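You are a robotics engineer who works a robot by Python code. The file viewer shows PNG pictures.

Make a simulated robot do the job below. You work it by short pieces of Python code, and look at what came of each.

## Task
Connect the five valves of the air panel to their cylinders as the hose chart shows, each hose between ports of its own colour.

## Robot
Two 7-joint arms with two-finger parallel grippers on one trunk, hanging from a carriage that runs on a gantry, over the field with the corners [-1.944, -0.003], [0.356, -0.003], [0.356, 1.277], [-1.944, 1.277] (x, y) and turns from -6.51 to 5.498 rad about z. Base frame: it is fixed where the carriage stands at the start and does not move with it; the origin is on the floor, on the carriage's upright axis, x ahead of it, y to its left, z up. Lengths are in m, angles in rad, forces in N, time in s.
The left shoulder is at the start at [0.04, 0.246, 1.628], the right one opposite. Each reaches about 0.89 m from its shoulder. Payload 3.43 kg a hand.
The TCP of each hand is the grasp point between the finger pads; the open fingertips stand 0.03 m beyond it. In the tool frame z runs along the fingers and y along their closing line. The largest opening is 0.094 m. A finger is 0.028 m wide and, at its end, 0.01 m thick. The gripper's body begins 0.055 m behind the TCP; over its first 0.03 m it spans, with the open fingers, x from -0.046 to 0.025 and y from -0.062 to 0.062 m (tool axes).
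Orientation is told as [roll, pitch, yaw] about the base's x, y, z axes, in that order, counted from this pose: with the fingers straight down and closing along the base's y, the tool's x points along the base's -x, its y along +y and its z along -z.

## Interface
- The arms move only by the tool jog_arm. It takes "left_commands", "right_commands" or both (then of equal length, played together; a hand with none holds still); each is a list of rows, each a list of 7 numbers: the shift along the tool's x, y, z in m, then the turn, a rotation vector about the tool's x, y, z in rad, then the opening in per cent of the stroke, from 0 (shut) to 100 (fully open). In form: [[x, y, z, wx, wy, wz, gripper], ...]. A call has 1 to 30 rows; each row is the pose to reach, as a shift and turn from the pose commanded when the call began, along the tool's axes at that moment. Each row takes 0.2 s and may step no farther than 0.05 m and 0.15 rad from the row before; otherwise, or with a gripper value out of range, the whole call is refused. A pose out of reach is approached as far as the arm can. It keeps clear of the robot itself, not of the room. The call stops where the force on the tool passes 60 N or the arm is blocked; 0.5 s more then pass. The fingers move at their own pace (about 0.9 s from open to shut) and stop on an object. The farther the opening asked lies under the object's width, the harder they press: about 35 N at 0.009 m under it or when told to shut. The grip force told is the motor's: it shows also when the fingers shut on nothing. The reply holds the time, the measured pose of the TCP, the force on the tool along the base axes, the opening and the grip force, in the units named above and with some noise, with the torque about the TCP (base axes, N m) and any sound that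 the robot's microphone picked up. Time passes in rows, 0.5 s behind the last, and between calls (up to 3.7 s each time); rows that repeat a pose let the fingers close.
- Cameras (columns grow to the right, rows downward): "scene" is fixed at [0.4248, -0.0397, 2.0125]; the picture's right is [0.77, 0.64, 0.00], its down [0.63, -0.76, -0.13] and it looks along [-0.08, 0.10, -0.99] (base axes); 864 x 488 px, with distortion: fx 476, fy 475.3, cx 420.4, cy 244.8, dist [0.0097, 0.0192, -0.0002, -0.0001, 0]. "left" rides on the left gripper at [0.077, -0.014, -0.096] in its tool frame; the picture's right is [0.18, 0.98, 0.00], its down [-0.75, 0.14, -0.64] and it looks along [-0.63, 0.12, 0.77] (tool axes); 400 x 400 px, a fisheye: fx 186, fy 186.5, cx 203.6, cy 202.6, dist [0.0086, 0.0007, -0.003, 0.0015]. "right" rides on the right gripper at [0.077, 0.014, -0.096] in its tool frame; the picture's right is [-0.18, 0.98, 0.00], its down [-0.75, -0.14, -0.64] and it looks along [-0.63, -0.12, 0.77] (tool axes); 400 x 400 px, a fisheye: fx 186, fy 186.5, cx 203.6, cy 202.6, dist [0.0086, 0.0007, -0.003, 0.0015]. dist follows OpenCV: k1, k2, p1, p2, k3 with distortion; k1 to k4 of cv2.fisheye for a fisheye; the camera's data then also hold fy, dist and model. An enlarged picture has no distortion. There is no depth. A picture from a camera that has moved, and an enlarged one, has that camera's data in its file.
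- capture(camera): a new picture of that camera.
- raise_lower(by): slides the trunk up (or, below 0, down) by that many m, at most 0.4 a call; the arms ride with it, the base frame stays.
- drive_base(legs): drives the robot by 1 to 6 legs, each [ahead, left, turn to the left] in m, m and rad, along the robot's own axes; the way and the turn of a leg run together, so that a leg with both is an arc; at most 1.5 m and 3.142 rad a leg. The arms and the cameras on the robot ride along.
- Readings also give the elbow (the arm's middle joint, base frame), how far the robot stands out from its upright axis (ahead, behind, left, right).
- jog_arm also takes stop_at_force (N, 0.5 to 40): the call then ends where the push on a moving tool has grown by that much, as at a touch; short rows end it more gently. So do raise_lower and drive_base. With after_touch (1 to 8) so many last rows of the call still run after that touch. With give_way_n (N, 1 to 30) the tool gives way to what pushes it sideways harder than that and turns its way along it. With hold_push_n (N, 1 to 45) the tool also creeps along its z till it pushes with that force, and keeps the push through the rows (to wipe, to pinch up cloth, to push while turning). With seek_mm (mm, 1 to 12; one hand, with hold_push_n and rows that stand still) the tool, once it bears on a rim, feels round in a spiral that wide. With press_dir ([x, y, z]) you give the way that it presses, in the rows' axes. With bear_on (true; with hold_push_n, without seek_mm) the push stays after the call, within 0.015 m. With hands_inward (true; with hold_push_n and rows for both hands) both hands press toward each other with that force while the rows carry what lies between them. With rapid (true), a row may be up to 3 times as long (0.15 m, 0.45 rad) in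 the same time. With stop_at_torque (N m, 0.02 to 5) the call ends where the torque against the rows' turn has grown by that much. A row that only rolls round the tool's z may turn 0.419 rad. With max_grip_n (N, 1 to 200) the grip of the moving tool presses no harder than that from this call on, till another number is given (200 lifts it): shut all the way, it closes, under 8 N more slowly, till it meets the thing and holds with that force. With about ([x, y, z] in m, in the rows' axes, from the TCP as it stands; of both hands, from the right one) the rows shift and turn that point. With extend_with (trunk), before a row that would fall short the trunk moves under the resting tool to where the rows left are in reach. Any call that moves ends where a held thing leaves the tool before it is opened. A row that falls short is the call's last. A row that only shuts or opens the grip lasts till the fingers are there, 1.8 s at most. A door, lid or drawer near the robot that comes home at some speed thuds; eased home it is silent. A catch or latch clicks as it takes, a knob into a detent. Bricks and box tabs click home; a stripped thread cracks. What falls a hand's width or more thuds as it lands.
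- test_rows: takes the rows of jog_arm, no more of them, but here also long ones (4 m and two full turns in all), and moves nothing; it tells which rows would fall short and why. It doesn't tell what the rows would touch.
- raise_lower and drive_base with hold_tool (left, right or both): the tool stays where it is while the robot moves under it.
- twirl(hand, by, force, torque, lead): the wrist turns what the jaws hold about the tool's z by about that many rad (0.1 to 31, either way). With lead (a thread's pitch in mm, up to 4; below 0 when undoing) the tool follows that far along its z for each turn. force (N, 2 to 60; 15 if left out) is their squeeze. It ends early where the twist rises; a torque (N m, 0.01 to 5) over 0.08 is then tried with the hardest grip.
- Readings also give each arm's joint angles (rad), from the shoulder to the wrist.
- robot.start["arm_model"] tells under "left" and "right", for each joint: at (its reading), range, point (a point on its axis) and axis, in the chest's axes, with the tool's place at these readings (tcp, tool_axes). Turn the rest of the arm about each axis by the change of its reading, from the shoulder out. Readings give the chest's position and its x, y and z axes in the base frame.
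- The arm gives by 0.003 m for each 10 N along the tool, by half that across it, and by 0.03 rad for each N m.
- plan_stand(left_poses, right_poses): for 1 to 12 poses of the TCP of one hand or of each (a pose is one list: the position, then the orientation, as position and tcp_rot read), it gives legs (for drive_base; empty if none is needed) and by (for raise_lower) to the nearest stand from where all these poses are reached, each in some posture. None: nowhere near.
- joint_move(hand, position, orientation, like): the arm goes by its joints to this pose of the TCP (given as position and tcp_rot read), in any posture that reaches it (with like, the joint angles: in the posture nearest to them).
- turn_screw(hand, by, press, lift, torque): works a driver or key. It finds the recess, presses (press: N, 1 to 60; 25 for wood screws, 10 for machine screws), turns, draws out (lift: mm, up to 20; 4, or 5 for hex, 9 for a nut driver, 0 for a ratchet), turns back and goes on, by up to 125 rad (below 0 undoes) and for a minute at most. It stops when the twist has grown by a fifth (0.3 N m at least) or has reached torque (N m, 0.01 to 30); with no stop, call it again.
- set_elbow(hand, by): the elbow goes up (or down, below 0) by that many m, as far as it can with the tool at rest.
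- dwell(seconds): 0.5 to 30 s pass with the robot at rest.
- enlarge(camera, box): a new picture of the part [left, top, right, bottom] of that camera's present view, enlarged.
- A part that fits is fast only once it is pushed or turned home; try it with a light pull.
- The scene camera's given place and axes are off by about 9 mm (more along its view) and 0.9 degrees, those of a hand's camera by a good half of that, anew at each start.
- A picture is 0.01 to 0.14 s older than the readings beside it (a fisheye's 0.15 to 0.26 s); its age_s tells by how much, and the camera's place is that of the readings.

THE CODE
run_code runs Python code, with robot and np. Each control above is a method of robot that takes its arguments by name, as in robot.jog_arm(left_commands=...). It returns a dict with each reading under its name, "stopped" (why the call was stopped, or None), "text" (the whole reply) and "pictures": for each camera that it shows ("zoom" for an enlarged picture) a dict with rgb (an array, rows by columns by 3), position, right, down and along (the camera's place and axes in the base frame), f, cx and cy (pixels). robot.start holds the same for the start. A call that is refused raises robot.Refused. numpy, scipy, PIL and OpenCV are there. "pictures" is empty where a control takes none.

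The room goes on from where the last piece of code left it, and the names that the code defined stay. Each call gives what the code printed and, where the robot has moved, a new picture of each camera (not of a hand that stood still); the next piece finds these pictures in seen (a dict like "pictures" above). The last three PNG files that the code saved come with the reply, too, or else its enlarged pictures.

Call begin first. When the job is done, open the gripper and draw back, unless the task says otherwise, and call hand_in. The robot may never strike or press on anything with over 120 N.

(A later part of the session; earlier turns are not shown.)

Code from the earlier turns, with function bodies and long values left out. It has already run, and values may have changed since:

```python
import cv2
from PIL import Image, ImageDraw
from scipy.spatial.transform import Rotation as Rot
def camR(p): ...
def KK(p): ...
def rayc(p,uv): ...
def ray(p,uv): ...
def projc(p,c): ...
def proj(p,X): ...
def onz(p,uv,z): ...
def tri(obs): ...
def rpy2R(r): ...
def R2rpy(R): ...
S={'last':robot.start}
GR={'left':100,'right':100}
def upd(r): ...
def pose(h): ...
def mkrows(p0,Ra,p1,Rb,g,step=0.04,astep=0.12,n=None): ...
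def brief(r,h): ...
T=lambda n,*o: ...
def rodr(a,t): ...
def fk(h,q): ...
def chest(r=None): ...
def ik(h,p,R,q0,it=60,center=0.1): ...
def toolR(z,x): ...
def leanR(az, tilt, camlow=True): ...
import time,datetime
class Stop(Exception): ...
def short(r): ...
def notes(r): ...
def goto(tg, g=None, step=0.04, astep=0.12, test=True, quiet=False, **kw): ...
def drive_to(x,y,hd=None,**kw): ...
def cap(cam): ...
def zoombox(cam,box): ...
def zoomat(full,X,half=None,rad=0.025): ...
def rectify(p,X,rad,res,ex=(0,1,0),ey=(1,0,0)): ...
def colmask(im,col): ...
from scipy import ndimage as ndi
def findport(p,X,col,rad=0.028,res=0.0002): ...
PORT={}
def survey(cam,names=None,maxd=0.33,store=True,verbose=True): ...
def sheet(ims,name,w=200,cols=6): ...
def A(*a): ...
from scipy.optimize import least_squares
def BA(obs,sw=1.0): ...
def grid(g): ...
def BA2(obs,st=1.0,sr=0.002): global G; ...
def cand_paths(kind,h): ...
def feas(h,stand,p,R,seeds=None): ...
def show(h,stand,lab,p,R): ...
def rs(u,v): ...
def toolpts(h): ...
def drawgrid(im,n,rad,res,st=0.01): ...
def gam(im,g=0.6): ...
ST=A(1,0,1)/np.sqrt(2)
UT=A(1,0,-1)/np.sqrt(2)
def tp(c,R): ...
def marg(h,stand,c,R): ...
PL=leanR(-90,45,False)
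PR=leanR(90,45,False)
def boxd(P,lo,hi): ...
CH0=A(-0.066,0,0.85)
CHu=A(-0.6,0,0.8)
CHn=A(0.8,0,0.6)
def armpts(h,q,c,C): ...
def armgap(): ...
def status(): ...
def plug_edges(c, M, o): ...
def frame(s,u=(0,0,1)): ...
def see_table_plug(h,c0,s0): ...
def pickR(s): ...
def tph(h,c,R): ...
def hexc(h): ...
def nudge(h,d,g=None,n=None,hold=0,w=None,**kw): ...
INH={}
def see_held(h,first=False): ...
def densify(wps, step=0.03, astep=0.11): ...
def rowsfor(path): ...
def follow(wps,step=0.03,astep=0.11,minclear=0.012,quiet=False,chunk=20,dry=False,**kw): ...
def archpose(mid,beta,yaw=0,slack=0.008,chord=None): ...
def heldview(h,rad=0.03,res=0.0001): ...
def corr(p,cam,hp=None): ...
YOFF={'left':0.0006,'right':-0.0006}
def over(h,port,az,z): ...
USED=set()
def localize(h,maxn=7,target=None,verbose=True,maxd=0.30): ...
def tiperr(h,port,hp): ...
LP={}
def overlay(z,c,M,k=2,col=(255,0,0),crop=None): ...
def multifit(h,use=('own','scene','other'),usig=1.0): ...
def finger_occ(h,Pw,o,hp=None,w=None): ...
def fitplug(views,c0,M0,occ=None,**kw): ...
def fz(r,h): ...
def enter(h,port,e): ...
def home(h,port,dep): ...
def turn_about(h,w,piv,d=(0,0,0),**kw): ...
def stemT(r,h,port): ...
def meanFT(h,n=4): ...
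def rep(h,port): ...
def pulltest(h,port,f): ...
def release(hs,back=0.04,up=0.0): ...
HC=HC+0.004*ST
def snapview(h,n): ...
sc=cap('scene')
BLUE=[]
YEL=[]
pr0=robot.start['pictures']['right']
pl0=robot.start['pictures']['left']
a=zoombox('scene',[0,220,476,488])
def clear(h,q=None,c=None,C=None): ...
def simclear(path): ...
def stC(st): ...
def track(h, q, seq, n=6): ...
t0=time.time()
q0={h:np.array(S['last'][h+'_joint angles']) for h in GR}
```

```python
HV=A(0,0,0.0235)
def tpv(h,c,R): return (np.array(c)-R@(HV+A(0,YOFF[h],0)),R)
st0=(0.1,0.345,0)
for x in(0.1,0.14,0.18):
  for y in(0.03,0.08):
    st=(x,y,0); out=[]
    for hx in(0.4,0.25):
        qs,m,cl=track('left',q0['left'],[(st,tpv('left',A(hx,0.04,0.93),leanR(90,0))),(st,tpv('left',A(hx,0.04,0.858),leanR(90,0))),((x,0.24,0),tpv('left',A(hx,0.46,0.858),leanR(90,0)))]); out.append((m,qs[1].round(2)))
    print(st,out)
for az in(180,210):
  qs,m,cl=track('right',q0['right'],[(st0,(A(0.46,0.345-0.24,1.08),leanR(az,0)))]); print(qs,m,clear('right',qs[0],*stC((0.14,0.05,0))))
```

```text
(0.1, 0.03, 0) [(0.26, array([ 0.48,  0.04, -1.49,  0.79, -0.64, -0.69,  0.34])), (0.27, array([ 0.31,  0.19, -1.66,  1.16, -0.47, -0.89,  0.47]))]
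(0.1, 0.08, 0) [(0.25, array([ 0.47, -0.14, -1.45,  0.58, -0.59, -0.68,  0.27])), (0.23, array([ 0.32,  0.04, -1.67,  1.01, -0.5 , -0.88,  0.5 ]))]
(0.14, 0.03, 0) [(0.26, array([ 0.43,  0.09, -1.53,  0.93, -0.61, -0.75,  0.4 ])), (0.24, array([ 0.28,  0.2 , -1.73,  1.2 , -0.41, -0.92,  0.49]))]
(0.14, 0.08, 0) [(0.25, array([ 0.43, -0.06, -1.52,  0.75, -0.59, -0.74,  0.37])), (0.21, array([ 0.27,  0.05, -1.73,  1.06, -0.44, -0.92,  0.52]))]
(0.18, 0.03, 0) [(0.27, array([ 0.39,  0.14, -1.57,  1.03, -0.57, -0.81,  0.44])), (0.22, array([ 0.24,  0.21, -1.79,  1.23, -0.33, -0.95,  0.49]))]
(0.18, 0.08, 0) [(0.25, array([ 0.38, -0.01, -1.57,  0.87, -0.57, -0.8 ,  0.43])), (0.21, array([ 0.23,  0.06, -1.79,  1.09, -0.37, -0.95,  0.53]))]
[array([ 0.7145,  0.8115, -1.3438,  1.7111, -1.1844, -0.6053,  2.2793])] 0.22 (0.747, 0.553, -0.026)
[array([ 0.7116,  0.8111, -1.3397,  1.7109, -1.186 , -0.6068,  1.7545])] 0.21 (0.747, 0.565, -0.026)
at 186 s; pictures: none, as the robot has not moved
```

```python
follow([{'right':(A(0.46,0.09,1.06),leanR(240,0)),'left':tpv('left',A(0.38,0.36,1.0),leanR(90,0))}]); print(S['predleft'],S['predright']); status()
r=upd(robot.set_elbow(hand='right',by=-0.1)); print(notes(r)); status()
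print(clear('right',None,*stC((0.12,0.05,0))))
```

```text
rows 5 clear {'right': array([0.467, 0.487, 0.26 ]), 'left': array([0.077, 0.458, 0.76 ])}
right p [0.462, 0.0892, 1.0591] rot [-0.001, -0.004, 1.049] F [0.9, -0.3, 0.6] T [-0.02, -0.01, -0.01] w 0.0269 gf 0.0 STOP: None
left p [0.3797, 0.3601, 1.0247] rot [0.001, 0.002, -1.571] F [-0.6, 0.0, 0.2] T [0.0, 0.02, 0.0] w 0.027 gf 0.0 STOP: None
[ 0.7247  0.2318 -1.6527  1.4649 -1.1344 -0.7763  1.0813] [ 0.5316  0.8083 -1.1393  1.6479 -1.168  -0.67    1.0699]
left q [0.525, 0.25, -1.361, 1.454, -1.208, -0.963, 0.89] elbow [0.314, 0.6463, 1.3404] clear rail/chart 0.138 0.461 0.761
right q [0.26, 0.675, -0.689, 1.604, -1.316, -0.859, 0.885] elbow [0.238, -0.0992, 1.3683] clear rail/chart 0.467 0.496 0.299
arm gap 0.174 t 187.2
['right hand out of reach, approached as far as the arm can: row 1']
left q [0.524, 0.251, -1.361, 1.456, -1.211, -0.965, 0.892] elbow [0.314, 0.6463, 1.3404] clear rail/chart 0.138 0.46 0.761
right q [0.079, 0.456, -0.288, 1.573, -1.459, -1.105, 0.686] elbow [0.1987, -0.0424, 1.3229] clear rail/chart 0.468 0.437 0.354
arm gap 0.175 t 188.4
(0.765, 0.478, 0.058)
at 188 s; pictures: scene, right, left
```

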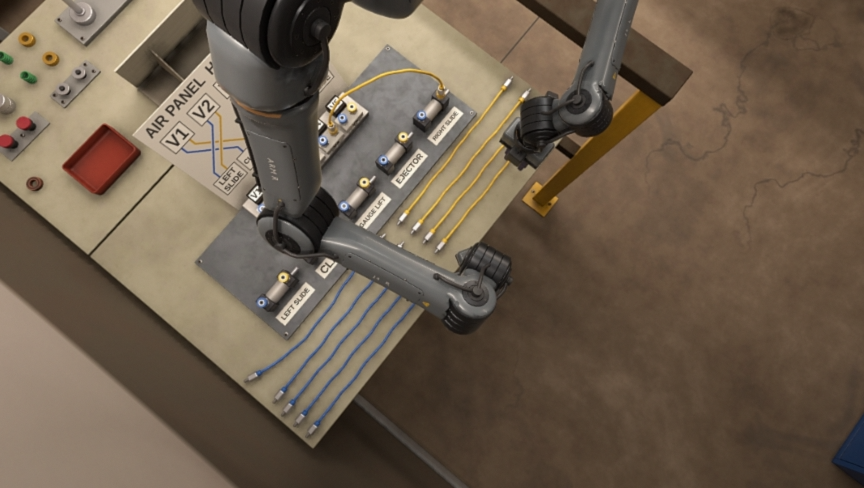

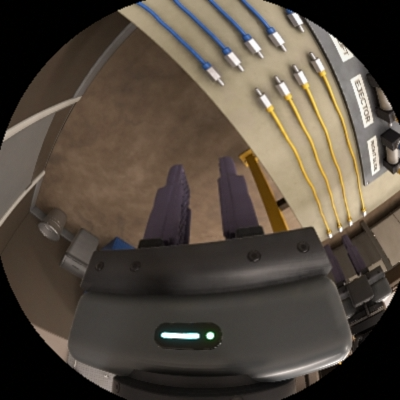

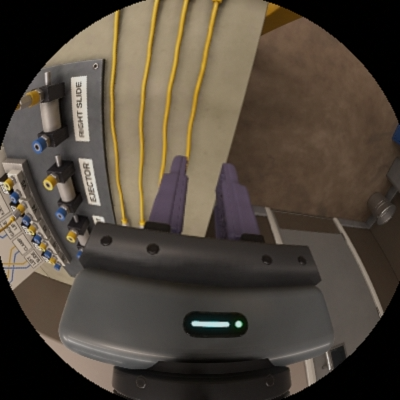

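```python
def status():
    r=S['last']
    for h in('left','right'): print(h,'q',r[h+'_joint angles'],'elbow',r[h+'_elbow'],'clear rail/chart/wall',*clear(h))
    print('arm gap',armgap(),'t',r['time_s'],'chest',r['chest position'])
def safe_drive(x,y,hd=None,minclear=0.03,**kw):
    c,C=chest(); h0=np.arctan2(C[1,0],C[0,0]); hd_=h0 if hd is None else hd
    if 'hold_tool' not in kw:
        sts=[(c[0]+(x-c[0])*t,c[1]+(y-c[1])*t,h0) for t in np.linspace(0.2,1,5)]+[(x,y,h0+(hd_-h0)*t) for t in np.linspace(0,1,5)]
        m=min(min(clear(h,None,*stC(st))) for st in sts for h in GR)
        if m<minclear: raise Stop(f'drive clearance {m}')
    r=drive_to(x,y,hd,**kw); upd(robot.dwell(seconds=1.0)); return r
def see_table_plug(h,c0,s0,rad=0.036):
    c0=A(c0[0],c0[1],0.858); z=zoomat(cap(h),c0,rad=rad); best=None; M0=frame(A(s0[0],s0[1],0))
    for a,b in((0,0),(3,0),(-3,0),(0,3),(0,-3)):
        r=fitplug([z],c0+M0@A(a,0,b)/1000,M0,sig=(5,0.4,5,1,8,0.6),occ=lambda P,z:finger_occ(h,P,z['position']))
        if best is None or r[2]>best[2]: best=r
        if best[2]>0.8: break
    return best
safe_drive(0.12,0.05,0.0); status()
c,s=BLUE[0][1]
follow([{'left':tpv('left',c+A(0,0,0.035),leanR(90,0))}]); upd(robot.dwell(seconds=0.5)); status()
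f=see_table_plug('left',c,s); print(f[0],f[1][:,0],f[2]); sheet(f[3],'s.png',600,1)
```

```text
drive [0.1194, 0.0552, 1.6298] [0.1207, 0.0585, 0.005] None []
left q [0.524, 0.251, -1.361, 1.456, -1.211, -0.965, 0.892] elbow [0.3335, 0.3566, 1.3442] clear rail/chart/wall 0.291 0.474 0.47
right q [0.079, 0.457, -0.29, 1.573, -1.459, -1.105, 0.686] elbow [0.216, -0.3316, 1.3253] clear rail/chart/wall 0.758 0.479 0.063
arm gap 0.175 t 191.6 chest [0.1194, 0.0547, 1.6298]
rows 4 clear {'left': array([0.296, 0.435, 0.44 ])}
left p [0.402, 0.0409, 0.9174] rot [0.001, 0.002, -1.572] F [-0.1, -1.0, 0.1] T [0.03, 0.0, 0.01] w 0.027 gf 0.0 STOP: None
left q [0.511, 0.058, -1.534, 0.97, -0.756, -0.777, 0.534] elbow [0.3258, 0.2883, 1.3334] clear rail/chart/wall 0.336 0.437 0.439
right q [0.079, 0.457, -0.29, 1.573, -1.459, -1.105, 0.686] elbow [0.216, -0.3316, 1.3253] clear rail/chart/wall 0.758 0.479 0.063
arm gap 0.146 t 193.9 chest [0.1194, 0.0547, 1.6298]
[0.4014 0.0429 0.858 ] [-0.008   0.992   0.1261] 0.7449740135487901
at 194 s; pictures: scene, right, left, s.png
```

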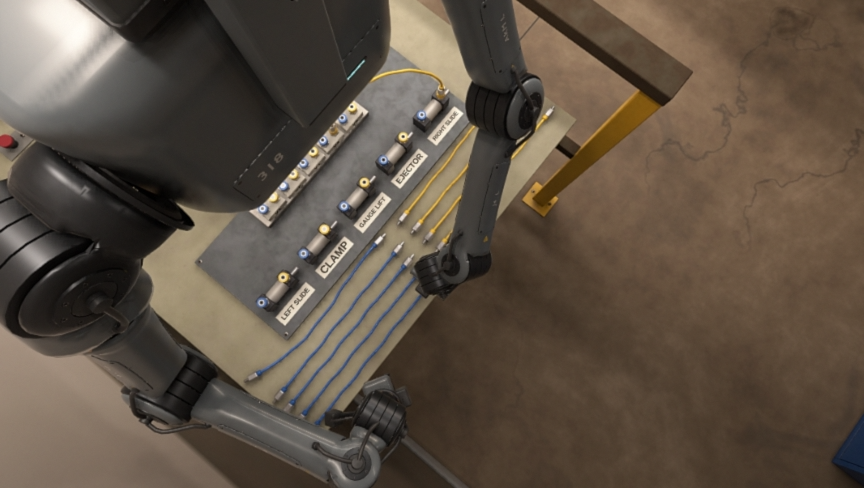

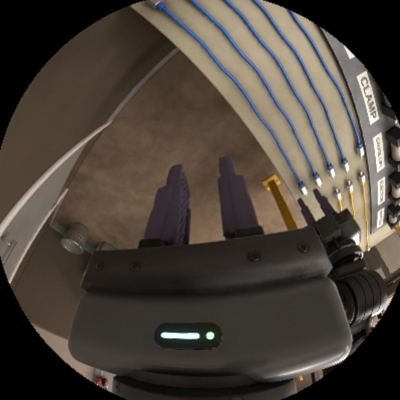

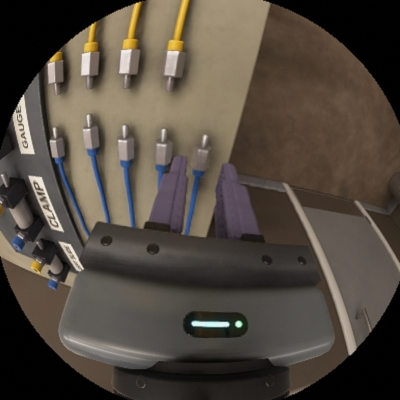

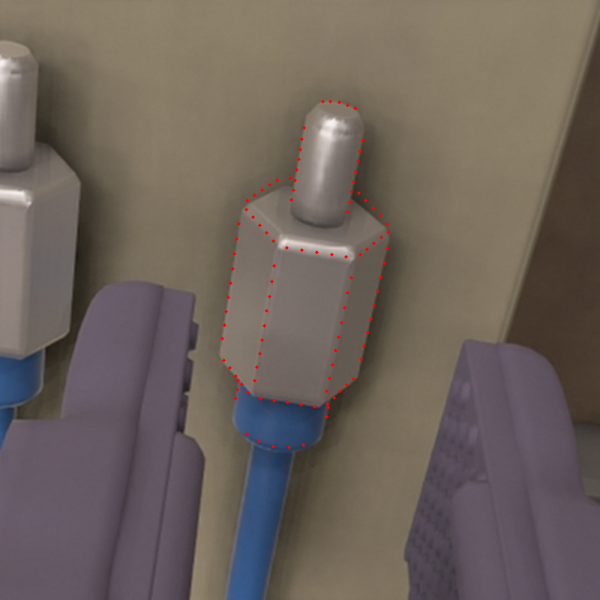

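```python
import inspect
def _fit0(views,c0,M0,sig=(3,3,3,6,6,6),wins=(3,2,1.2,0.8,0.5,0.5),occ=None,name=None):
    sig=np.r_[np.array(sig[:3])/1000,np.radians(sig[3:])]; x=np.zeros(6)
    def po(x): return c0+M0@x[:3],M0@Rot.from_rotvec(x[3:]).as_matrix()
    gims=[]
    for z in views:
        pxmm=z['f']/np.linalg.norm(c0-z['position'])/1000
        gims.append((cv2.GaussianBlur(np.sqrt(z['rgb'].astype(np.float32)+8),(0,0),max(0.8,0.18*pxmm)),pxmm))
    for win in wins:
        c,M=po(x); data=[]
        for z,(g,pxmm) in zip(views,gims):
            P,Tn=plug_edges(c,M,z['position']); Pw=c+P@M.T
            if occ is not None:
                k=~occ(Pw,z); P,Tn,Pw=P[k],Tn[k],Pw[k]
            if len(P)<4: continue
            u=proj(z,Pw); t=proj(z,Pw+1e-4*Tn@M.T)-u; t/=np.linalg.norm(t,axis=1)[:,None]; nrm=np.c_[-t[:,1],t[:,0]]
            ds=np.arange(-win*pxmm-1,win*pxmm+1.01,0.5); prof=0
            for a in(-0.3,0,0.3):
                Q=(u[:,None]+ds[None,:,None]*nrm[:,None]+a*pxmm*t[:,None]).astype(np.float32)
                prof=prof+cv2.remap(g,Q[...,0],Q[...,1],cv2.INTER_LINEAR,borderMode=cv2.BORDER_REPLICATE)/3
            gr=np.linalg.norm(prof[:,4:]-prof[:,:-4],axis=2)*pxmm/2; dd=ds[2:-2]
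            sc=np.sqrt(gr)*np.exp(-0.5*(dd/(win*pxmm*0.9))**2); pk=np.zeros_like(gr,bool); pk[:,1:-1]=(gr[:,1:-1]>=gr[:,2:])&(gr[:,1:-1]>=gr[:,:-2])
            j=np.argmax(sc*pk,1); i=np.arange(len(j)); wt=np.clip(gr[i,j]/2.0,0,1)*pk[i,j]
            H,W=g.shape[:2]; wt*=(u[:,0]>3)&(u[:,0]<W-4)&(u[:,1]>3)&(u[:,1]<H-4)
            data.append((z,P,u+nrm*dd[j][:,None],nrm,wt,pxmm))
        def res(x):
            c,M=po(x); return np.concatenate([((proj(z,c+P@M.T)-m)*nrm).sum(1)/pxmm*wt for z,P,m,nrm,wt,pxmm in data])
        for it in range(6):
            r=res(x); J=np.array([(res(x+np.eye(6)[k]*sig[k]*1e-3)-r)/1e-3 for k in range(6)]).T
            w=1/(1+(r/(max(0.2,win/4)*(2 if it<2 else 1)))**2)
            x=x-sig*np.linalg.solve(J.T@(J*w[:,None])+0.25*np.eye(6),J.T@(w*r)+0.25*x/sig)
    c,M=po(x); r=np.abs(res(x)); wts=np.concatenate([d[4] for d in data]); q=float((wts*(r<0.25)).sum()/len(wts))
    ims=[]
    for z,P,m,nrm,wt,pxmm in data:
        k=2; im=cv2.resize(gam(z['rgb'],0.8),None,fx=k,fy=k,interpolation=cv2.INTER_CUBIC)
        for u in proj(z,c+P@M.T): cv2.circle(im,tuple(np.round((u+0.5)*k-0.5).astype(int).tolist()),2,(255,0,0),-1)
        ims.append(im)
    return c,M,q,ims
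f=see_table_plug('left',c,s); print(f[0],f[1][:,0],f[2])
def hv(h):
    p,R=pose(h); return p+R@(HV+A(0,YOFF[h],0))
h='left'
r=nudge(h,(f[0]-hv(h))*A(1,1,0)+A(0,0,-0.015),hold=1)
r=nudge(h,[0,0,0.8585-hv(h)[2]],n=8,hold=1,stop_at_force=4); brief(r,h)
r=nudge(h,[0,0,0],g=0,n=3); brief(r,h)
follow([{h:tpv(h,A(0.403,0.10,0.862),leanR(90,0))},{h:tpv(h,A(0.403,0.25,0.862),leanR(90,0))}],step=0.015); status()
```

```text
[0.4014 0.043  0.858 ] [0.0021 1.     0.003 ] 0.6833042880776204
left p [0.4017, 0.0425, 0.8822] rot [0.001, 0.0, -1.572] F [0.1, -0.7, 0.2] T [-0.02, -0.04, -0.02] w 0.027 gf 0.1 STOP: None
left p [0.4016, 0.0425, 0.8821] rot [0.001, 0.002, -1.572] F [0.3, 0.3, 0.4] T [-0.01, -0.01, 0.0] w 0.0167 gf 35.3 STOP: None
rows 14 clear {'left': array([0.224, 0.426, 0.457])}
left p [0.4011, 0.2497, 0.8837] rot [0.001, 0.002, -1.572] F [-0.9, 0.8, 0.1] T [0.0, 0.0, -0.01] w 0.0167 gf 34.6 STOP: None
left q [0.51, 0.501, -1.618, 1.173, -0.585, -0.564, 0.38] elbow [0.3093, 0.4396, 1.3555] clear rail/chart/wall 0.234 0.426 0.647
right q [0.079, 0.457, -0.29, 1.573, -1.457, -1.105, 0.686] elbow [0.2134, -0.3334, 1.3274] clear rail/chart/wall 0.758 0.479 0.063
arm gap 0.351 t 201.3 chest [0.1194, 0.0547, 1.6299]
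at 201 s; pictures: scene, left, 722_zoom.png
```

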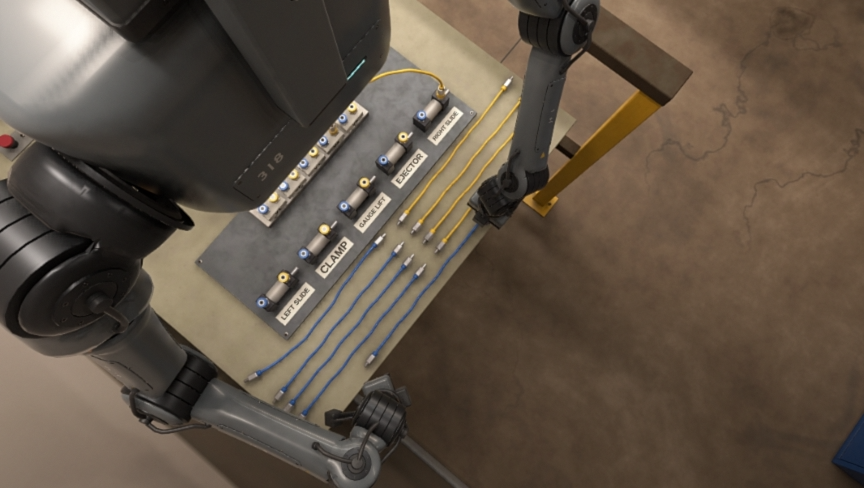

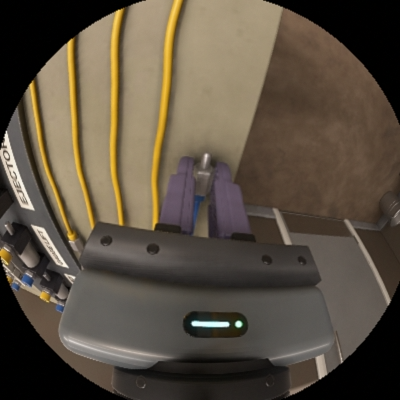

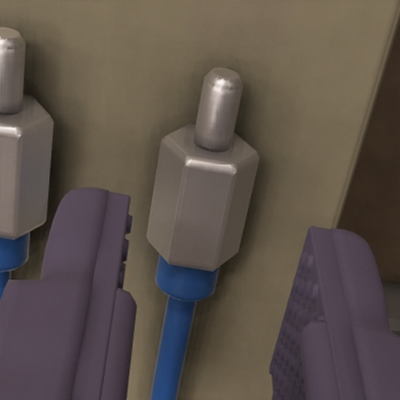

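```python
nudge('left',[0,0,0.002],n=1)
safe_drive(0.12,0.275,stop_at_force=8); brief(S['last'],'left')
r=nudge('left',A(0.402-hv('left')[0],0,0.8585-hv('left')[2]),n=6,hold=1,stop_at_force=4); cl=hv('left'); print(cl)
r=nudge('left',[0,0,0],g=29,n=3); r=nudge('left',[0,0,0.05],n=3)
cr=A(0.402,cl[1]-0.4422,0.858)
safe_drive(0.1,(cl[1]+cr[1])/2)
follow([{'left':tph('left',cl+A(0,0,0.07),leanR(-90,20,False)),'right':tph('right',cr+A(0,0,0.10),leanR(90,20,False))},{'left':tph('left',cl+A(0,0,0.025),PL),'right':tph('right',cr+A(0,0,0.025),PR)}]); upd(robot.dwell(seconds=0.5)); status()
F={'left':see_table_plug('left',cl,(0,1)),'right':see_table_plug('right',cr,(0,-1))}
for h in F: print(F[h][0],F[h][1][:,0],F[h][2])
sheet(F['left'][3]+F['right'][3],'s.png',500,2)
```

```text
drive [0.1203, 0.276, 1.6301] [0.1175, 0.2779, 0.004] None []
left p [0.4019, 0.4686, 0.8856] rot [0.001, 0.002, -1.572] F [-0.2, 0.0, 0.0] T [0.0, -0.02, -0.02] w 0.0167 gf 34.7 STOP: None
[0.4028 0.4698 0.8606]
drive [0.0997, 0.2477, 1.6302] [0.0979, 0.2478, 0.007] None []
rows 10 clear {'left': array([0.058, 0.432, 0.716]), 'right': array([0.373, 0.426, 0.231])}
left p [0.4018, 0.4497, 0.912] rot [0.001, 0.788, -1.571] F [0.0, -0.3, -1.1] T [0.01, -0.02, 0.0] w 0.0276 gf 0.1 STOP: None
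right p [0.4048, 0.0491, 0.9062] rot [0.002, 0.788, 1.566] F [-0.3, 0.0, -0.1] T [0.0, 0.0, 0.0] w 0.0269 gf 0.0 STOP: None
left q [0.52, -0.07, -1.548, 0.415, -1.007, -1.171, 0.565] elbow [0.3087, 0.4393, 1.34] clear rail/chart/wall 0.137 0.431 0.717
right q [0.412, 0.054, -1.307, 0.628, -0.695, -1.407, 0.206] elbow [0.2856, 0.0157, 1.3217] clear rail/chart/wall 0.372 0.428 0.398
arm gap 0.024 t 216.5 chest [0.0996, 0.2489, 1.6296]
[0.4027 0.4688 0.8579] [0.0037 1.     0.0006] 0.8350108075971662
[0.4067 0.0262 0.858 ] [ 0.009 -1.     0.003] 0.7064561708141679
at 216 s; pictures: scene, right, left, s.png
```

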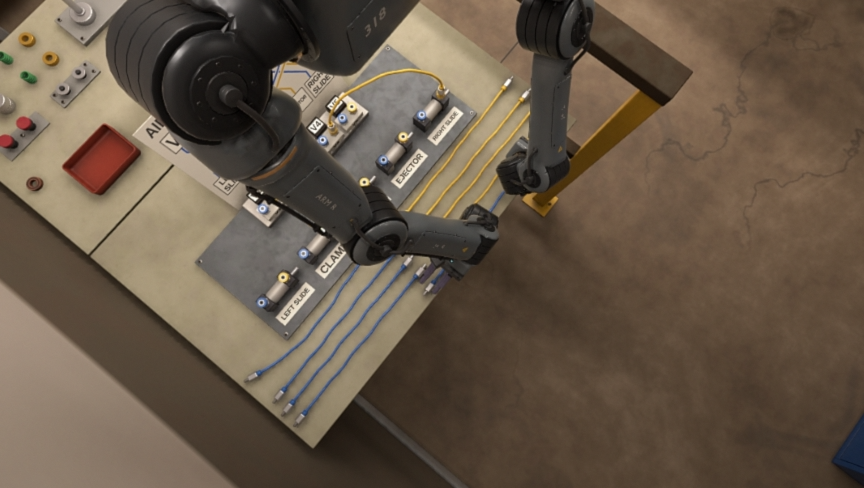

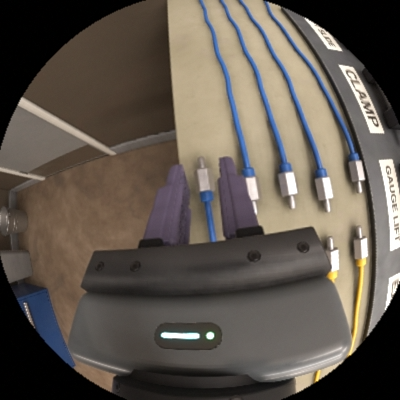

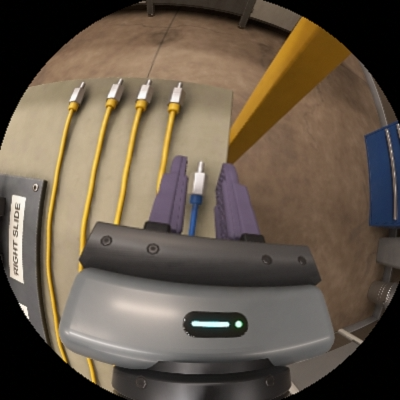

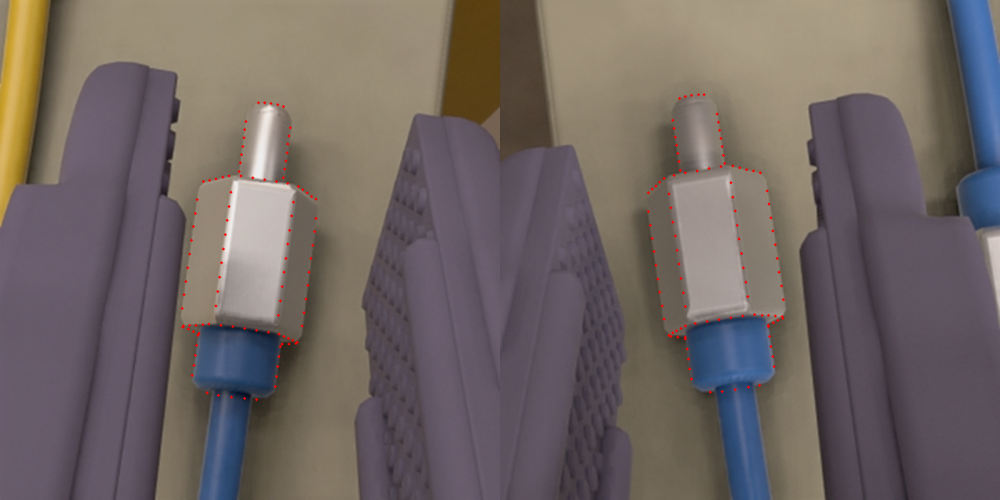

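```python
def align_pick(h,f,dz=0.0):
    p,R=pose(h); s=f[1][:,0]; a=np.arctan2(s[1],s[0])-np.arctan2((R@ST)[1],(R@ST)[0]); a=(a+np.pi)%(2*np.pi)-np.pi
    if abs(a)<0.012: a=0
    return turn_about(h,A(0,0,a),hexc(h),d=(f[0]-hexc(h))*A(1,1,0)+A(0,0,dz),hold=1)
def touch_table(h):
    z=hexc(h)[2]
    if z>0.8625: nudge(h,[0,0,0.8615-z],hold=1)
    r=nudge(h,[0,0,-0.009],n=18,stop_at_force=3); print(h,'touch z',hexc(h)[2].round(4),'F',r[h+'_contact_force'],bool(r['stopped']))
    if not r['stopped'] or not 0.8535<hexc(h)[2]<0.860: raise Stop('touch')
def see_held(h,usig=0.3):
    p,R=pose(h); c0=p+R@(HC+A(0,YOFF[h],0)+0.0007*UT); z=zoomat(cap(h),c0+R@ST*0.002,rad=0.034); best=None
    for a in(0,-2,2):
        M0=frame(R@ST,R@UT); r=fitplug([z],c0+M0[:,0]*a/1000,M0,sig=(4,usig,1.5,10,3,0.5),occ=lambda P,z:finger_occ(h,P,z['position']),wins=(2,1.2,0.8,0.5,0.5))
        if best is None or r[2]>best[2]: best=r
    c,M,q,ims=best; ct=R.T@(c-p); Mt=R.T@M; B=np.c_[ST,UT,A(0,1,0)]
    print(h,'held: d(s,u,y)',(B.T@(ct-HC-A(0,YOFF[h],0))*1000).round(1),'tilt',np.degrees((B.T@Mt[:,0])[1:]).round(1),'roll',np.degrees(np.arctan2(Mt[1,1],Mt[:,1]@UT)).round(1),'q',round(q,2),'w',S['last'][h+'_grip_width'])
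    INH[h]=(ct,Mt); return ims
def close_both():
    GR.update(left=0,right=0)
    r=upd(robot.jog_arm(left_commands=[[0,0,0,0,0,0,0]]*3,right_commands=[[0,0,0,0,0,0,0]]*3)); upd(robot.dwell(seconds=0.5))
    print([(r[h+'_grip_width'],r[h+'_grasp_force']) for h in GR],notes(r))
    if not all(0.0135<r[h+'_grip_width']<0.0178 for h in GR): raise Stop('grip')
def notes(r):
    return [l[:60] if 'force on the tool changed' in l else l for l in r['text'].split('\n') if not any(l.startswith(k) for k in ('time_s','left_','right_','trunk travel','robot x','stands out','chest ','left joints allow','right joints allow'))]
for h in F: align_pick(h,F[h])
r=upd(robot.raise_lower(by=-0.014)); upd(robot.dwell(seconds=0.5)); print(hexc('left'),hexc('right'))
for h in F:
    F[h]=see_table_plug(h,F[h][0],F[h][1][:,0]); print(h,(F[h][0]-hexc(h))*1000,F[h][2]); align_pick(h,F[h]); touch_table(h)
close_both(); status()
sheet(see_held('left')+see_held('right'),'s.png',500,2)
```

```text
[0.4036 0.4688 0.8754] [0.4075 0.025  0.8697]
left [ -0.1043  -0.2178 -17.308 ] 0.707634866370947
['stopped in row 9 (left hand): the force on the tool changed ']
left touch z 0.8579 F [-0.4, 0.1, 1.1] True
right [  0.2197  -0.3879 -12.6337] 0.7543866885040078
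['stopped in row 9 (right hand): the force on the tool changed']
right touch z 0.8578 F [-0.3, 0.9, -0.5] True
[(0.0169, 34.0), (0.0168, 35.3)] []
left q [0.492, -0.117, -1.524, 0.302, -0.812, -1.157, 0.374] elbow [0.2988, 0.4251, 1.3213] clear rail/chart/wall 0.139 0.426 0.716
right q [0.429, 0.016, -1.365, 0.532, -0.639, -1.333, 0.164] elbow [0.2845, 0.0286, 1.3096] clear rail/chart/wall 0.375 0.425 0.398
arm gap 0.026 t 229.2 chest [0.1002, 0.2493, 1.6148]
left held: d(s,u,y) [-0.4  0.7 -0.2] tilt [-0.1  0.1] roll -3.0 q 0.74 w 0.0169
right held: d(s,u,y) [-0.7  0.7 -0. ] tilt [-0.1  0. ] roll 4.2 q 0.86 w 0.0168
at 229 s; pictures: scene, right, left, s.png
```

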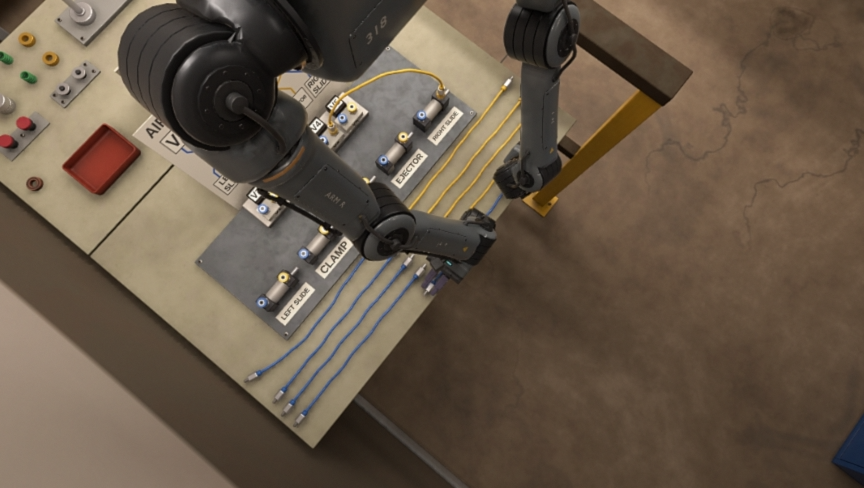

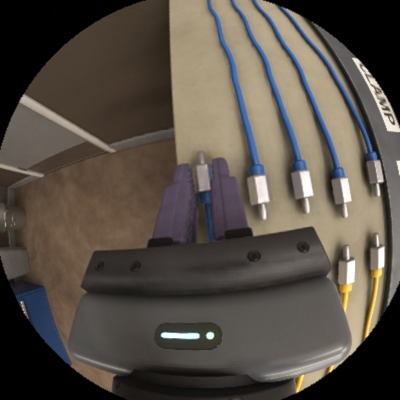

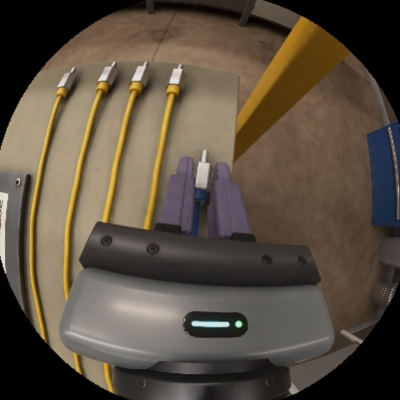

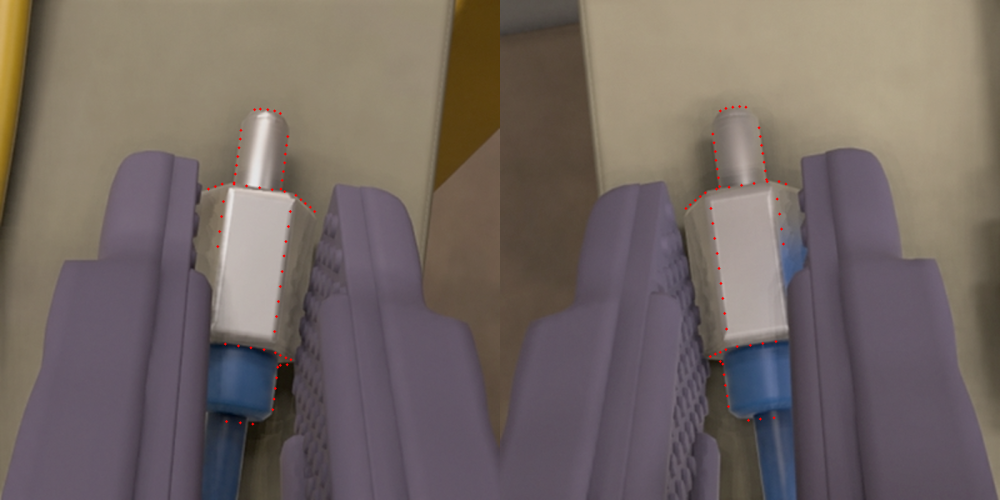

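```python
def make_arch(dy=0.0):
    mid=(hexc('left')+hexc('right'))/2; d=hexc('left')-hexc('right'); yaw=np.degrees(np.arctan2(-d[0],d[1]))
    ch0=np.linalg.norm(d)
    w=[{h:(pose(h)[0]+A(0,-sg*0.001,0.02),pose(h)[1]) for h,sg in(('left',1),('right',-1))}]
    for b,k,z,sl in((15,0.28,0.06,0.003),(30,0.55,0.08,0.005),(45,0.73,0.11,0.008),(60,0.87,0.13,0.008),(75,0.95,0.15,0.008),(90,1,0.16,0.008)):
        w.append(archpose(mid+A(0,dy*k,z),b,yaw=yaw*(1-b/90),slack=sl+0.443-ch0))
    follow(w,step=0.02,astep=0.08,chunk=30)
make_arch(-0.02)
upd(robot.raise_lower(by=0.014))
safe_drive(-0.04,0.18,0.0); status()
W=[{'left':over('left',A(0.24,0.29),90,1.14),'right':over('right',A(0.25,0.04),-65,1.10)},
   {'left':over('left',A(0.12,0.27),95,1.14),'right':over('right',A(0.19,0.04),-45,1.09)},
   {'left':over('left',A(-0.025,0.225),100,1.13),'right':over('right','GLb',-25,1.08)}]
follow(W,dry=True)
```

```text
rows 26 clear {'left': array([0.061, 0.427, 0.714]), 'right': array([0.374, 0.415, 0.168])}
left p [0.4055, 0.3749, 1.0377] rot [-0.003, -0.788, -1.561] F [0.2, 0.3, 0.4] T [-0.02, 0.0, -0.04] w 0.0169 gf 34.9 STOP: None
right p [0.4036, 0.079, 1.0371] rot [0.002, -0.789, 1.568] F [0.2, 0.9, -0.5] T [-0.02, 0.0, 0.06] w 0.0168 gf 34.9 STOP: None
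drive [-0.0356, 0.1812, 1.6265] [-0.0357, 0.1805, 0.003] None []
left q [0.384, 0.848, -1.239, 1.635, -0.602, 0.045, 0.29] elbow [0.1031, 0.6624, 1.4018] clear rail/chart/wall 0.127 0.369 0.763
right q [0.026, 0.759, -0.639, 1.58, -0.946, -0.03, 0.031] elbow [0.0386, -0.2864, 1.3675] clear rail/chart/wall 0.602 0.353 0.11
arm gap 0.3 t 238.6 chest [-0.0367, 0.1803, 1.6267]
rows 15 clear {'left': array([0.143, 0.169, 0.704]), 'right': array([0.547, 0.345, 0.086])}
every row is in reach
at 239 s; pictures: scene, right, left
```

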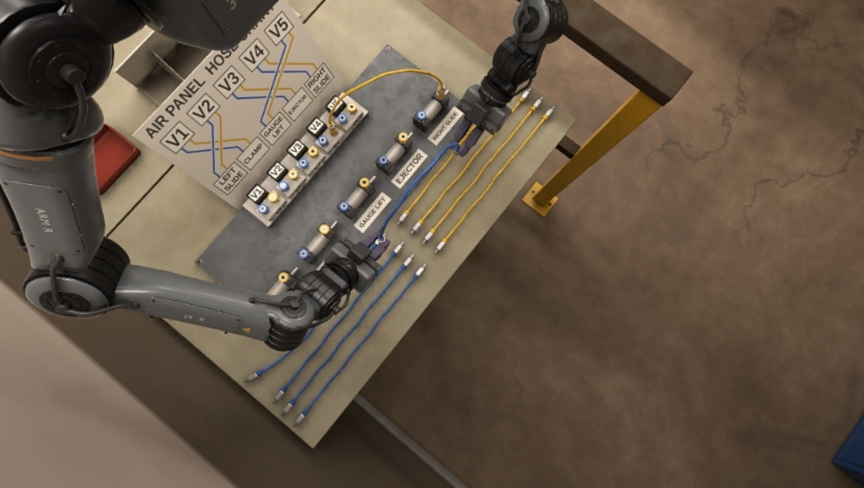

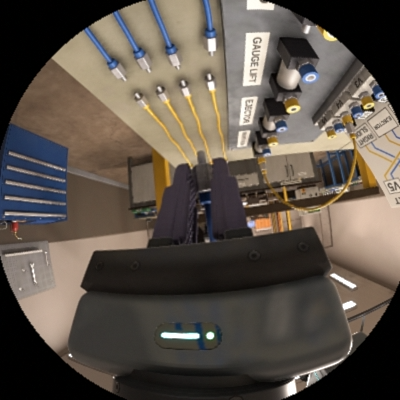

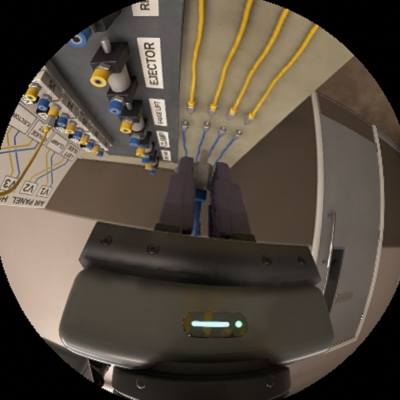

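```python
zs=zoombox('scene',[300,30,480,160]); zr=zoombox('right',[250,120,370,240])
from scipy.interpolate import CubicSpline
def hosedt(z,col):
    m=colmask(cv2.GaussianBlur(z['rgb'],(0,0),0.7),col); return ndi.distance_transform_edt(~m)
def fit_arch(a,b,col,views,h0=None):
    a=PORT[a]+A(0,0,0.032);b=PORT[b]+A(0,0,0.032); t=np.linspace(0,np.pi,9); sp=np.linalg.norm(a-b)
    h0=h0 or 0.40*0.5*np.sqrt(max(0.05,1-(sp/0.4)**2))*0.85
    K=a+(b-a)*((1-np.cos(t))/2)[:,None]+np.outer(np.sin(t),A(0,0,h0)); dts=[hosedt(z,col) for z in views]
    def curve(x): return CubicSpline(t,np.r_[[K[0]],K[1:-1]+x.reshape(-1,3),[K[-1]]])(np.linspace(0,np.pi,60))
    def res(x):
        C_=curve(x); e=[]
        for z,dt in zip(views,dts):
            u=proj(z,C_); e.append(ndi.map_coordinates(dt,[u[:,1],u[:,0]],order=1,mode='nearest')*np.linalg.norm(C_-z['position'],axis=1)/z['f']*1000)
        X=np.r_[np.zeros((1,3)),x.reshape(-1,3),np.zeros((1,3))]
        return np.r_[np.concatenate(e),np.diff(X,2,axis=0).ravel()*100]
    s=least_squares(res,np.zeros(21),loss='soft_l1',x_scale=0.01,diff_step=None); return curve(s.x),s.cost
C_,cost=fit_arch('V4y','RSy','y',[zs,zr]); print(C_[::5],cost,np.linalg.norm(np.diff(C_,axis=0),axis=1).sum())
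ims=[]
for z in(zs,zr):
    im=z['rgb'].copy()
    for u in proj(z,C_): cv2.circle(im,(int(u[0]),int(u[1])),1,(255,0,0),-1)
    ims.append(im)
sheet(ims,'s.png',600,2)
```

```text
[[-0.012   0.1722  0.9558]
 [-0.0105  0.1775  0.9876]
 [-0.004   0.1909  1.0171]
 [ 0.0068  0.2112  1.0423]
 [ 0.0212  0.237   1.0613]
 [ 0.0381  0.2666  1.0728]
 [ 0.0562  0.2977  1.0759]
 [ 0.0746  0.3281  1.0705]
 [ 0.092   0.356   1.0568]
 [ 0.1074  0.3793  1.0362]
 [ 0.1199  0.3966  1.0101]
 [ 0.1287  0.4068  0.9805]] 0.05963885942125269 0.405449846988785
at 239 s; pictures: s.png
```

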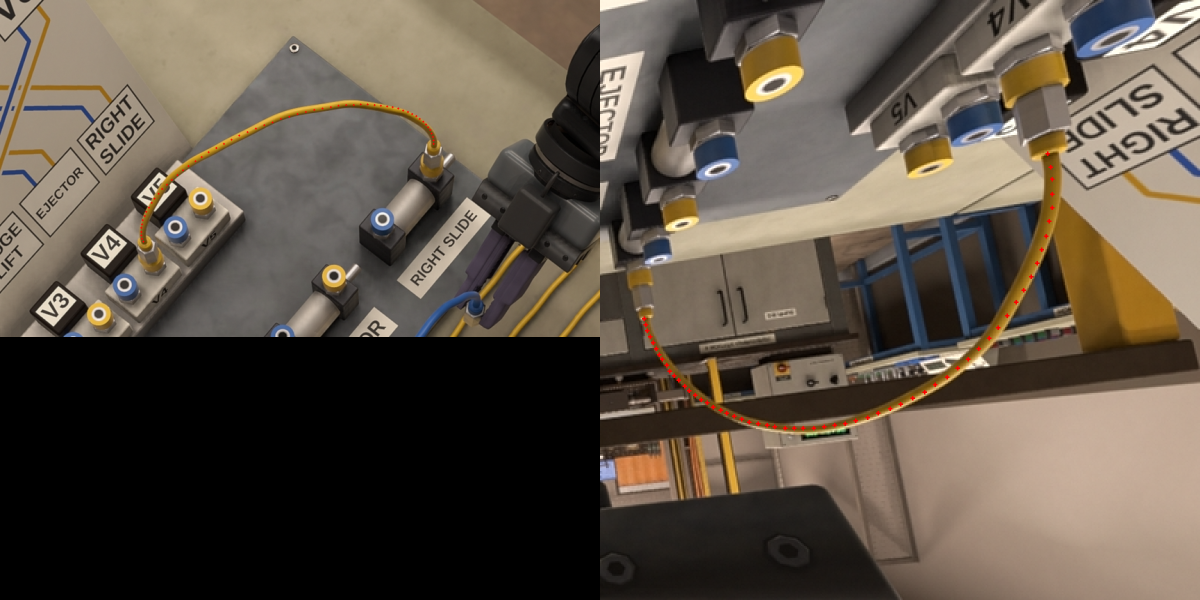

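```python
follow(W,step=0.025,astep=0.08,chunk=10); status()
W2=[{'left':over('left',A(-0.028,0.222),100,1.03),'right':over('right','GLb',-25,1.01)},
    {'left':over('left',A(-0.022,0.214),100,0.985),'right':over('right','GLb',-25,0.98)},
    {'left':over('left','V5b',100,0.968),'right':over('right','GLb',-25,0.968)}]
follow(W2,step=0.015,astep=0.08); upd(robot.dwell(seconds=0.7)); status()
al=[]
for h,n in(('left','V5b'),('right','GLb')):
    LP[h],ims,obs=localize(h,target=n); see_held(h); tiperr(h,n,LP[h])
for h in LP:
    inh,ims=multifit(h); al+=ims
sheet(al,'s.png',400,3)
```

```text
rows 18 clear {'left': array([0.137, 0.169, 0.704]), 'right': array([0.547, 0.345, 0.084])}
left p [-0.0291, 0.2453, 1.1519] rot [-0.008, -0.786, -1.388] F [-0.9, -1.4, -1.1] T [0.03, 0.0, -0.02] w 0.0169 gf 35.3 STOP: None
right p [0.1532, 0.0325, 1.0991] rot [0.001, -0.782, 2.706] F [0.0, 0.1, -0.7] T [0.01, -0.01, 0.01] w 0.0168 gf 35.0 STOP: None
left q [-0.323, 1.049, -1.461, 2.283, 0.26, -0.398, -0.182] elbow [-0.0549, 0.7032, 1.4391] clear rail/chart/wall 0.21 0.17 0.702
right q [0.759, 0.71, -1.567, 1.702, -1.278, 0.101, -0.257] elbow [0.1956, -0.261, 1.4254] clear rail/chart/wall 0.548 0.345 0.133
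arm gap 0.274 t 243.8 chest [-0.0366, 0.1803, 1.6266]
rows 13 clear {'left': array([0.122, 0.08 , 0.687]), 'right': array([0.545, 0.278, 0.137])}
left p [-0.0165, 0.2332, 0.9877] rot [0.005, -0.783, -1.399] F [-0.3, -0.4, -1.3] T [0.03, -0.03, 0.01] w 0.0169 gf 35.0 STOP: None
right p [0.152, 0.0349, 0.9896] rot [0.0, -0.784, 2.705] F [-0.5, -0.3, 0.3] T [0.01, 0.01, -0.02] w 0.0168 gf 35.2 STOP: None
left q [-0.215, 0.752, -1.433, 1.696, 0.138, -0.138, -0.056] elbow [-0.0487, 0.6359, 1.3647] clear rail/chart/wall 0.121 0.08 0.689
right q [0.702, 0.506, -1.726, 1.253, -1.115, 0.178, -0.483] elbow [0.2008, -0.2001, 1.3867] clear rail/chart/wall 0.544 0.277 0.192
arm gap 0.251 t 247.9 chest [-0.0367, 0.1803, 1.6266]
left loc ['V5b', 'V5y', 'EJy', 'EJb'] corr mm/mrad [-0.2  0.6 -0.1  0.5  3.4 -0.3] sd [0.11 0.3  0.19] res [0.05 0.03 0.03 0.04]
left held: d(s,u,y) [-0.4  0.7 -0.4] tilt [-0.   0.4] roll 1.7 q 0.81 w 0.0169
left V5b tip-port mm [-0.38  3.34 20.44] along lean/lat 3.43 0.23 axis [ 0.007  0.004 -1.   ]
right loc ['GLb', 'CLy', 'GLy', 'EJb', 'V1y', 'V2b', 'V1b'] corr mm/mrad [ 0.4 -0.7 -1.6  0.1 -1.  -0.8] sd [0.09 0.08 0.07] res [0.02 0.02 0.02 0.02 0.05 0.01 0.04]
right held: d(s,u,y) [-0.8  0.7  0. ] tilt [ 0.  -0.2] roll -0.5 q 0.8 w 0.0168
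right GLb tip-port mm [-0.09 -0.21 21.26] along lean/lat 0.06 0.22 axis [ 0.004  0.003 -1.   ]
left ('own', 'scene', 'other') d(s,u,y) [-0.15 -0.31 -0.21] tilt [0.5 0.2] tip u -0.1 q 0.7
right ('own', 'scene', 'other') d(s,u,y) [-0.66  0.67  0.02] tilt [ 0.  -0.2] tip u 0.68 q 0.61
at 248 s; pictures: scene, right, left, s.png
```

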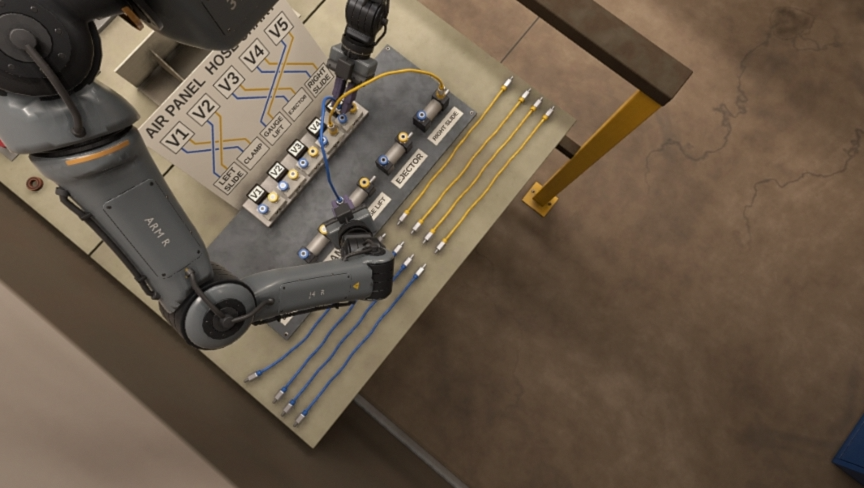

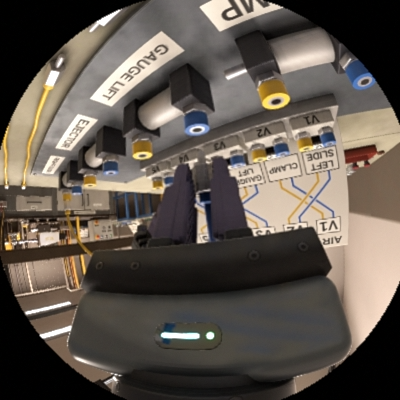

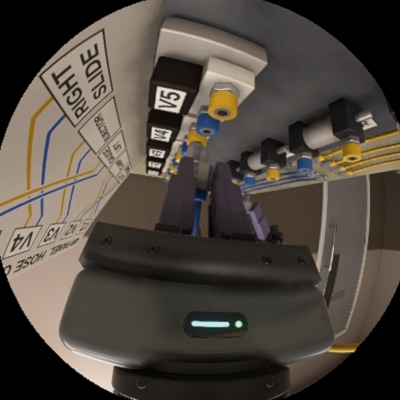

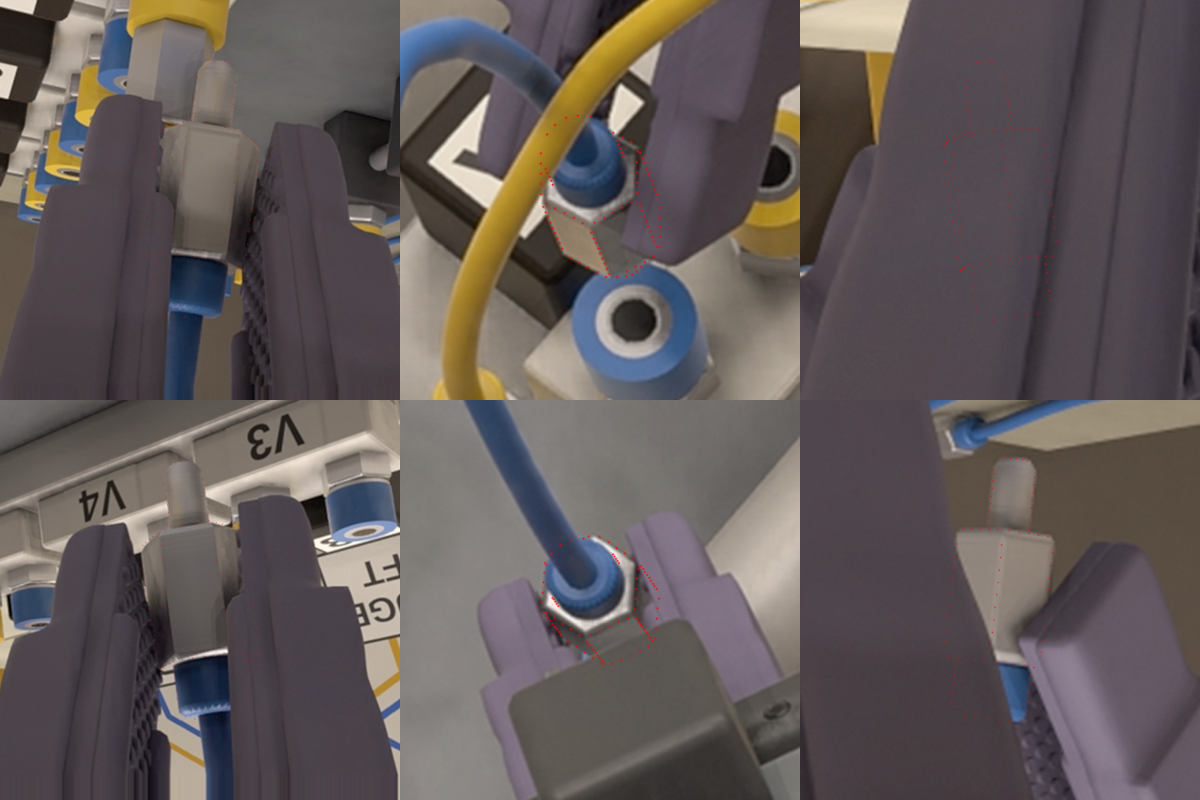

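```python
def aim(h,port):
    LP[h],_,obs=localize(h,target=port); e=tiperr(h,port,LP[h])
    if np.hypot(*e[:2])>0.008 or not 0.004<e[2]<0.04: raise Stop('aim')
    if e[2]>0.011 or np.hypot(*e[:2])>0.0015:
        nudge(h,A(0,0,0.0085)-e,hold=2); upd(robot.dwell(seconds=0.5)); LP[h],_,obs=localize(h,target=port); e2=tiperr(h,port,LP[h])
        e=A(*(0.7*e2[:2]),e2[2])
    return e
def lightpull(h,port,f):
    r=nudge(h,[0,0,(f[2]+5)/3200],n=5,hold=3); f=fz(r,h)
    if f[2]>-3.5: r=nudge(h,[0,0,(f[2]+5)/3200],n=1,hold=3); f=fz(r,h)
    print(h,'light pull F',f); ok=f[2]<-3
    r=nudge(h,[0,0,(f[2]-3)/3200],n=2,hold=2); print(h,'rest F',fz(r,h),'OK' if ok else 'NOT HELD')
    if ok: USED.add(port)
    return ok
def insert(h,port):
    e=aim(h,port); dep=enter(h,port,e)
    if dep<0.0025: raise Stop('not entered')
    d=0.013-dep+0.007; r=nudge(h,[0,0,-d],n=int(d/0.001),hold=3,stop_at_force=30); snap='snap' in r['text']; f=fz(r,h); print(h,'push F',f,'hex z',hexc(h)[2].round(4),stemT(r,h,port).round(2))
    for k in range(2):
        if f[2]<17.5 or not snap:
            r=nudge(h,[0,0,-0.0012],n=1,hold=3); snap|='snap' in r['text']; f=fz(r,h); print(h,'push F',f,'hex z',hexc(h)[2].round(4))
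    if not snap: raise Stop('no snap')
    if not lightpull(h,port,f): raise Stop('pull')
    return snapview(h,port)
a=insert('right','GLb')
INH['left']=(INH['left'][0]-0.0003*UT,INH['left'][1])
b=insert('left','V5b'); sheet([a,b],'s.png',450,2)
```

```text
right loc ['GLb', 'CLy', 'GLy', 'EJb', 'V1y', 'V2b', 'V1b'] corr mm/mrad [ 0.4 -0.7 -1.6  0.1 -1.1 -0.9] sd [0.09 0.08 0.07] res [0.01 0.01 0.02 0.01 0.06 0.01 0.05]
right GLb tip-port mm [-0.09 -0.22 21.26] along lean/lat 0.06 0.22 axis [ 0.004  0.003 -1.   ]
right loc ['GLb', 'CLy', 'GLy', 'EJb', 'V1y', 'V2b', 'V1b'] corr mm/mrad [ 1.2  0.1 -0.5  0.2 -0.8 -0.7] sd [0.08 0.08 0.07] res [0.01 0.02 0.01 0.03 0.03 0.05 0.08]
right GLb tip-port mm [ 0.21 -0.39  8.1 ] along lean/lat 0.37 0.26 axis [ 0.004  0.003 -1.   ]
['stopped in row 10 (right hand): the force on the tool change']
right GLb entry depth mm 4.7 F [0.7, 0.4, -2.6] False
['heard: snap']
right push F [-1.57 -1.53 19.5 ] hex z 0.9332 [-0.03 -0.03 -0.01]
right light pull F [-0.74 -0.92 -4.84]
right rest F [-0.94 -1.25  2.56] OK
left loc ['V5b', 'V5y', 'EJy', 'EJb'] corr mm/mrad [-0.2  0.7  0.   0.   3.1  0.2] sd [0.11 0.3  0.19] res [0.03 0.01 0.03 0.03]
left V5b tip-port mm [-0.39  2.82 20.58] along lean/lat 2.9 0.12 axis [ 0.006  0.003 -1.   ]
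left loc ['V5b', 'V5y', 'EJy', 'EJb'] corr mm/mrad [ 0.8  1.5  0.4  0.7  3.5 -0.3] sd [0.12 0.3  0.18] res [0.02 0.04 0.03 0.02]
left V5b tip-port mm [-1.23 -0.02  8.66] along lean/lat 0.23 -1.21 axis [ 0.006  0.004 -1.   ]
['stopped in row 10 (left hand): the force on the tool changed']
left V5b entry depth mm 4.4 F [0.3, -0.3, -3.0] False
['heard: snap']
left push F [-0.76  1.95 15.73] hex z 0.9346 [-0.05 -0.04  0.03]
left push F [-0.77  2.93 17.8 ] hex z 0.9345
left light pull F [-0.64 -1.25 -3.78]
left rest F [-0.23  0.93  2.07] OK
at 272 s; pictures: scene, right, left, s.png
```

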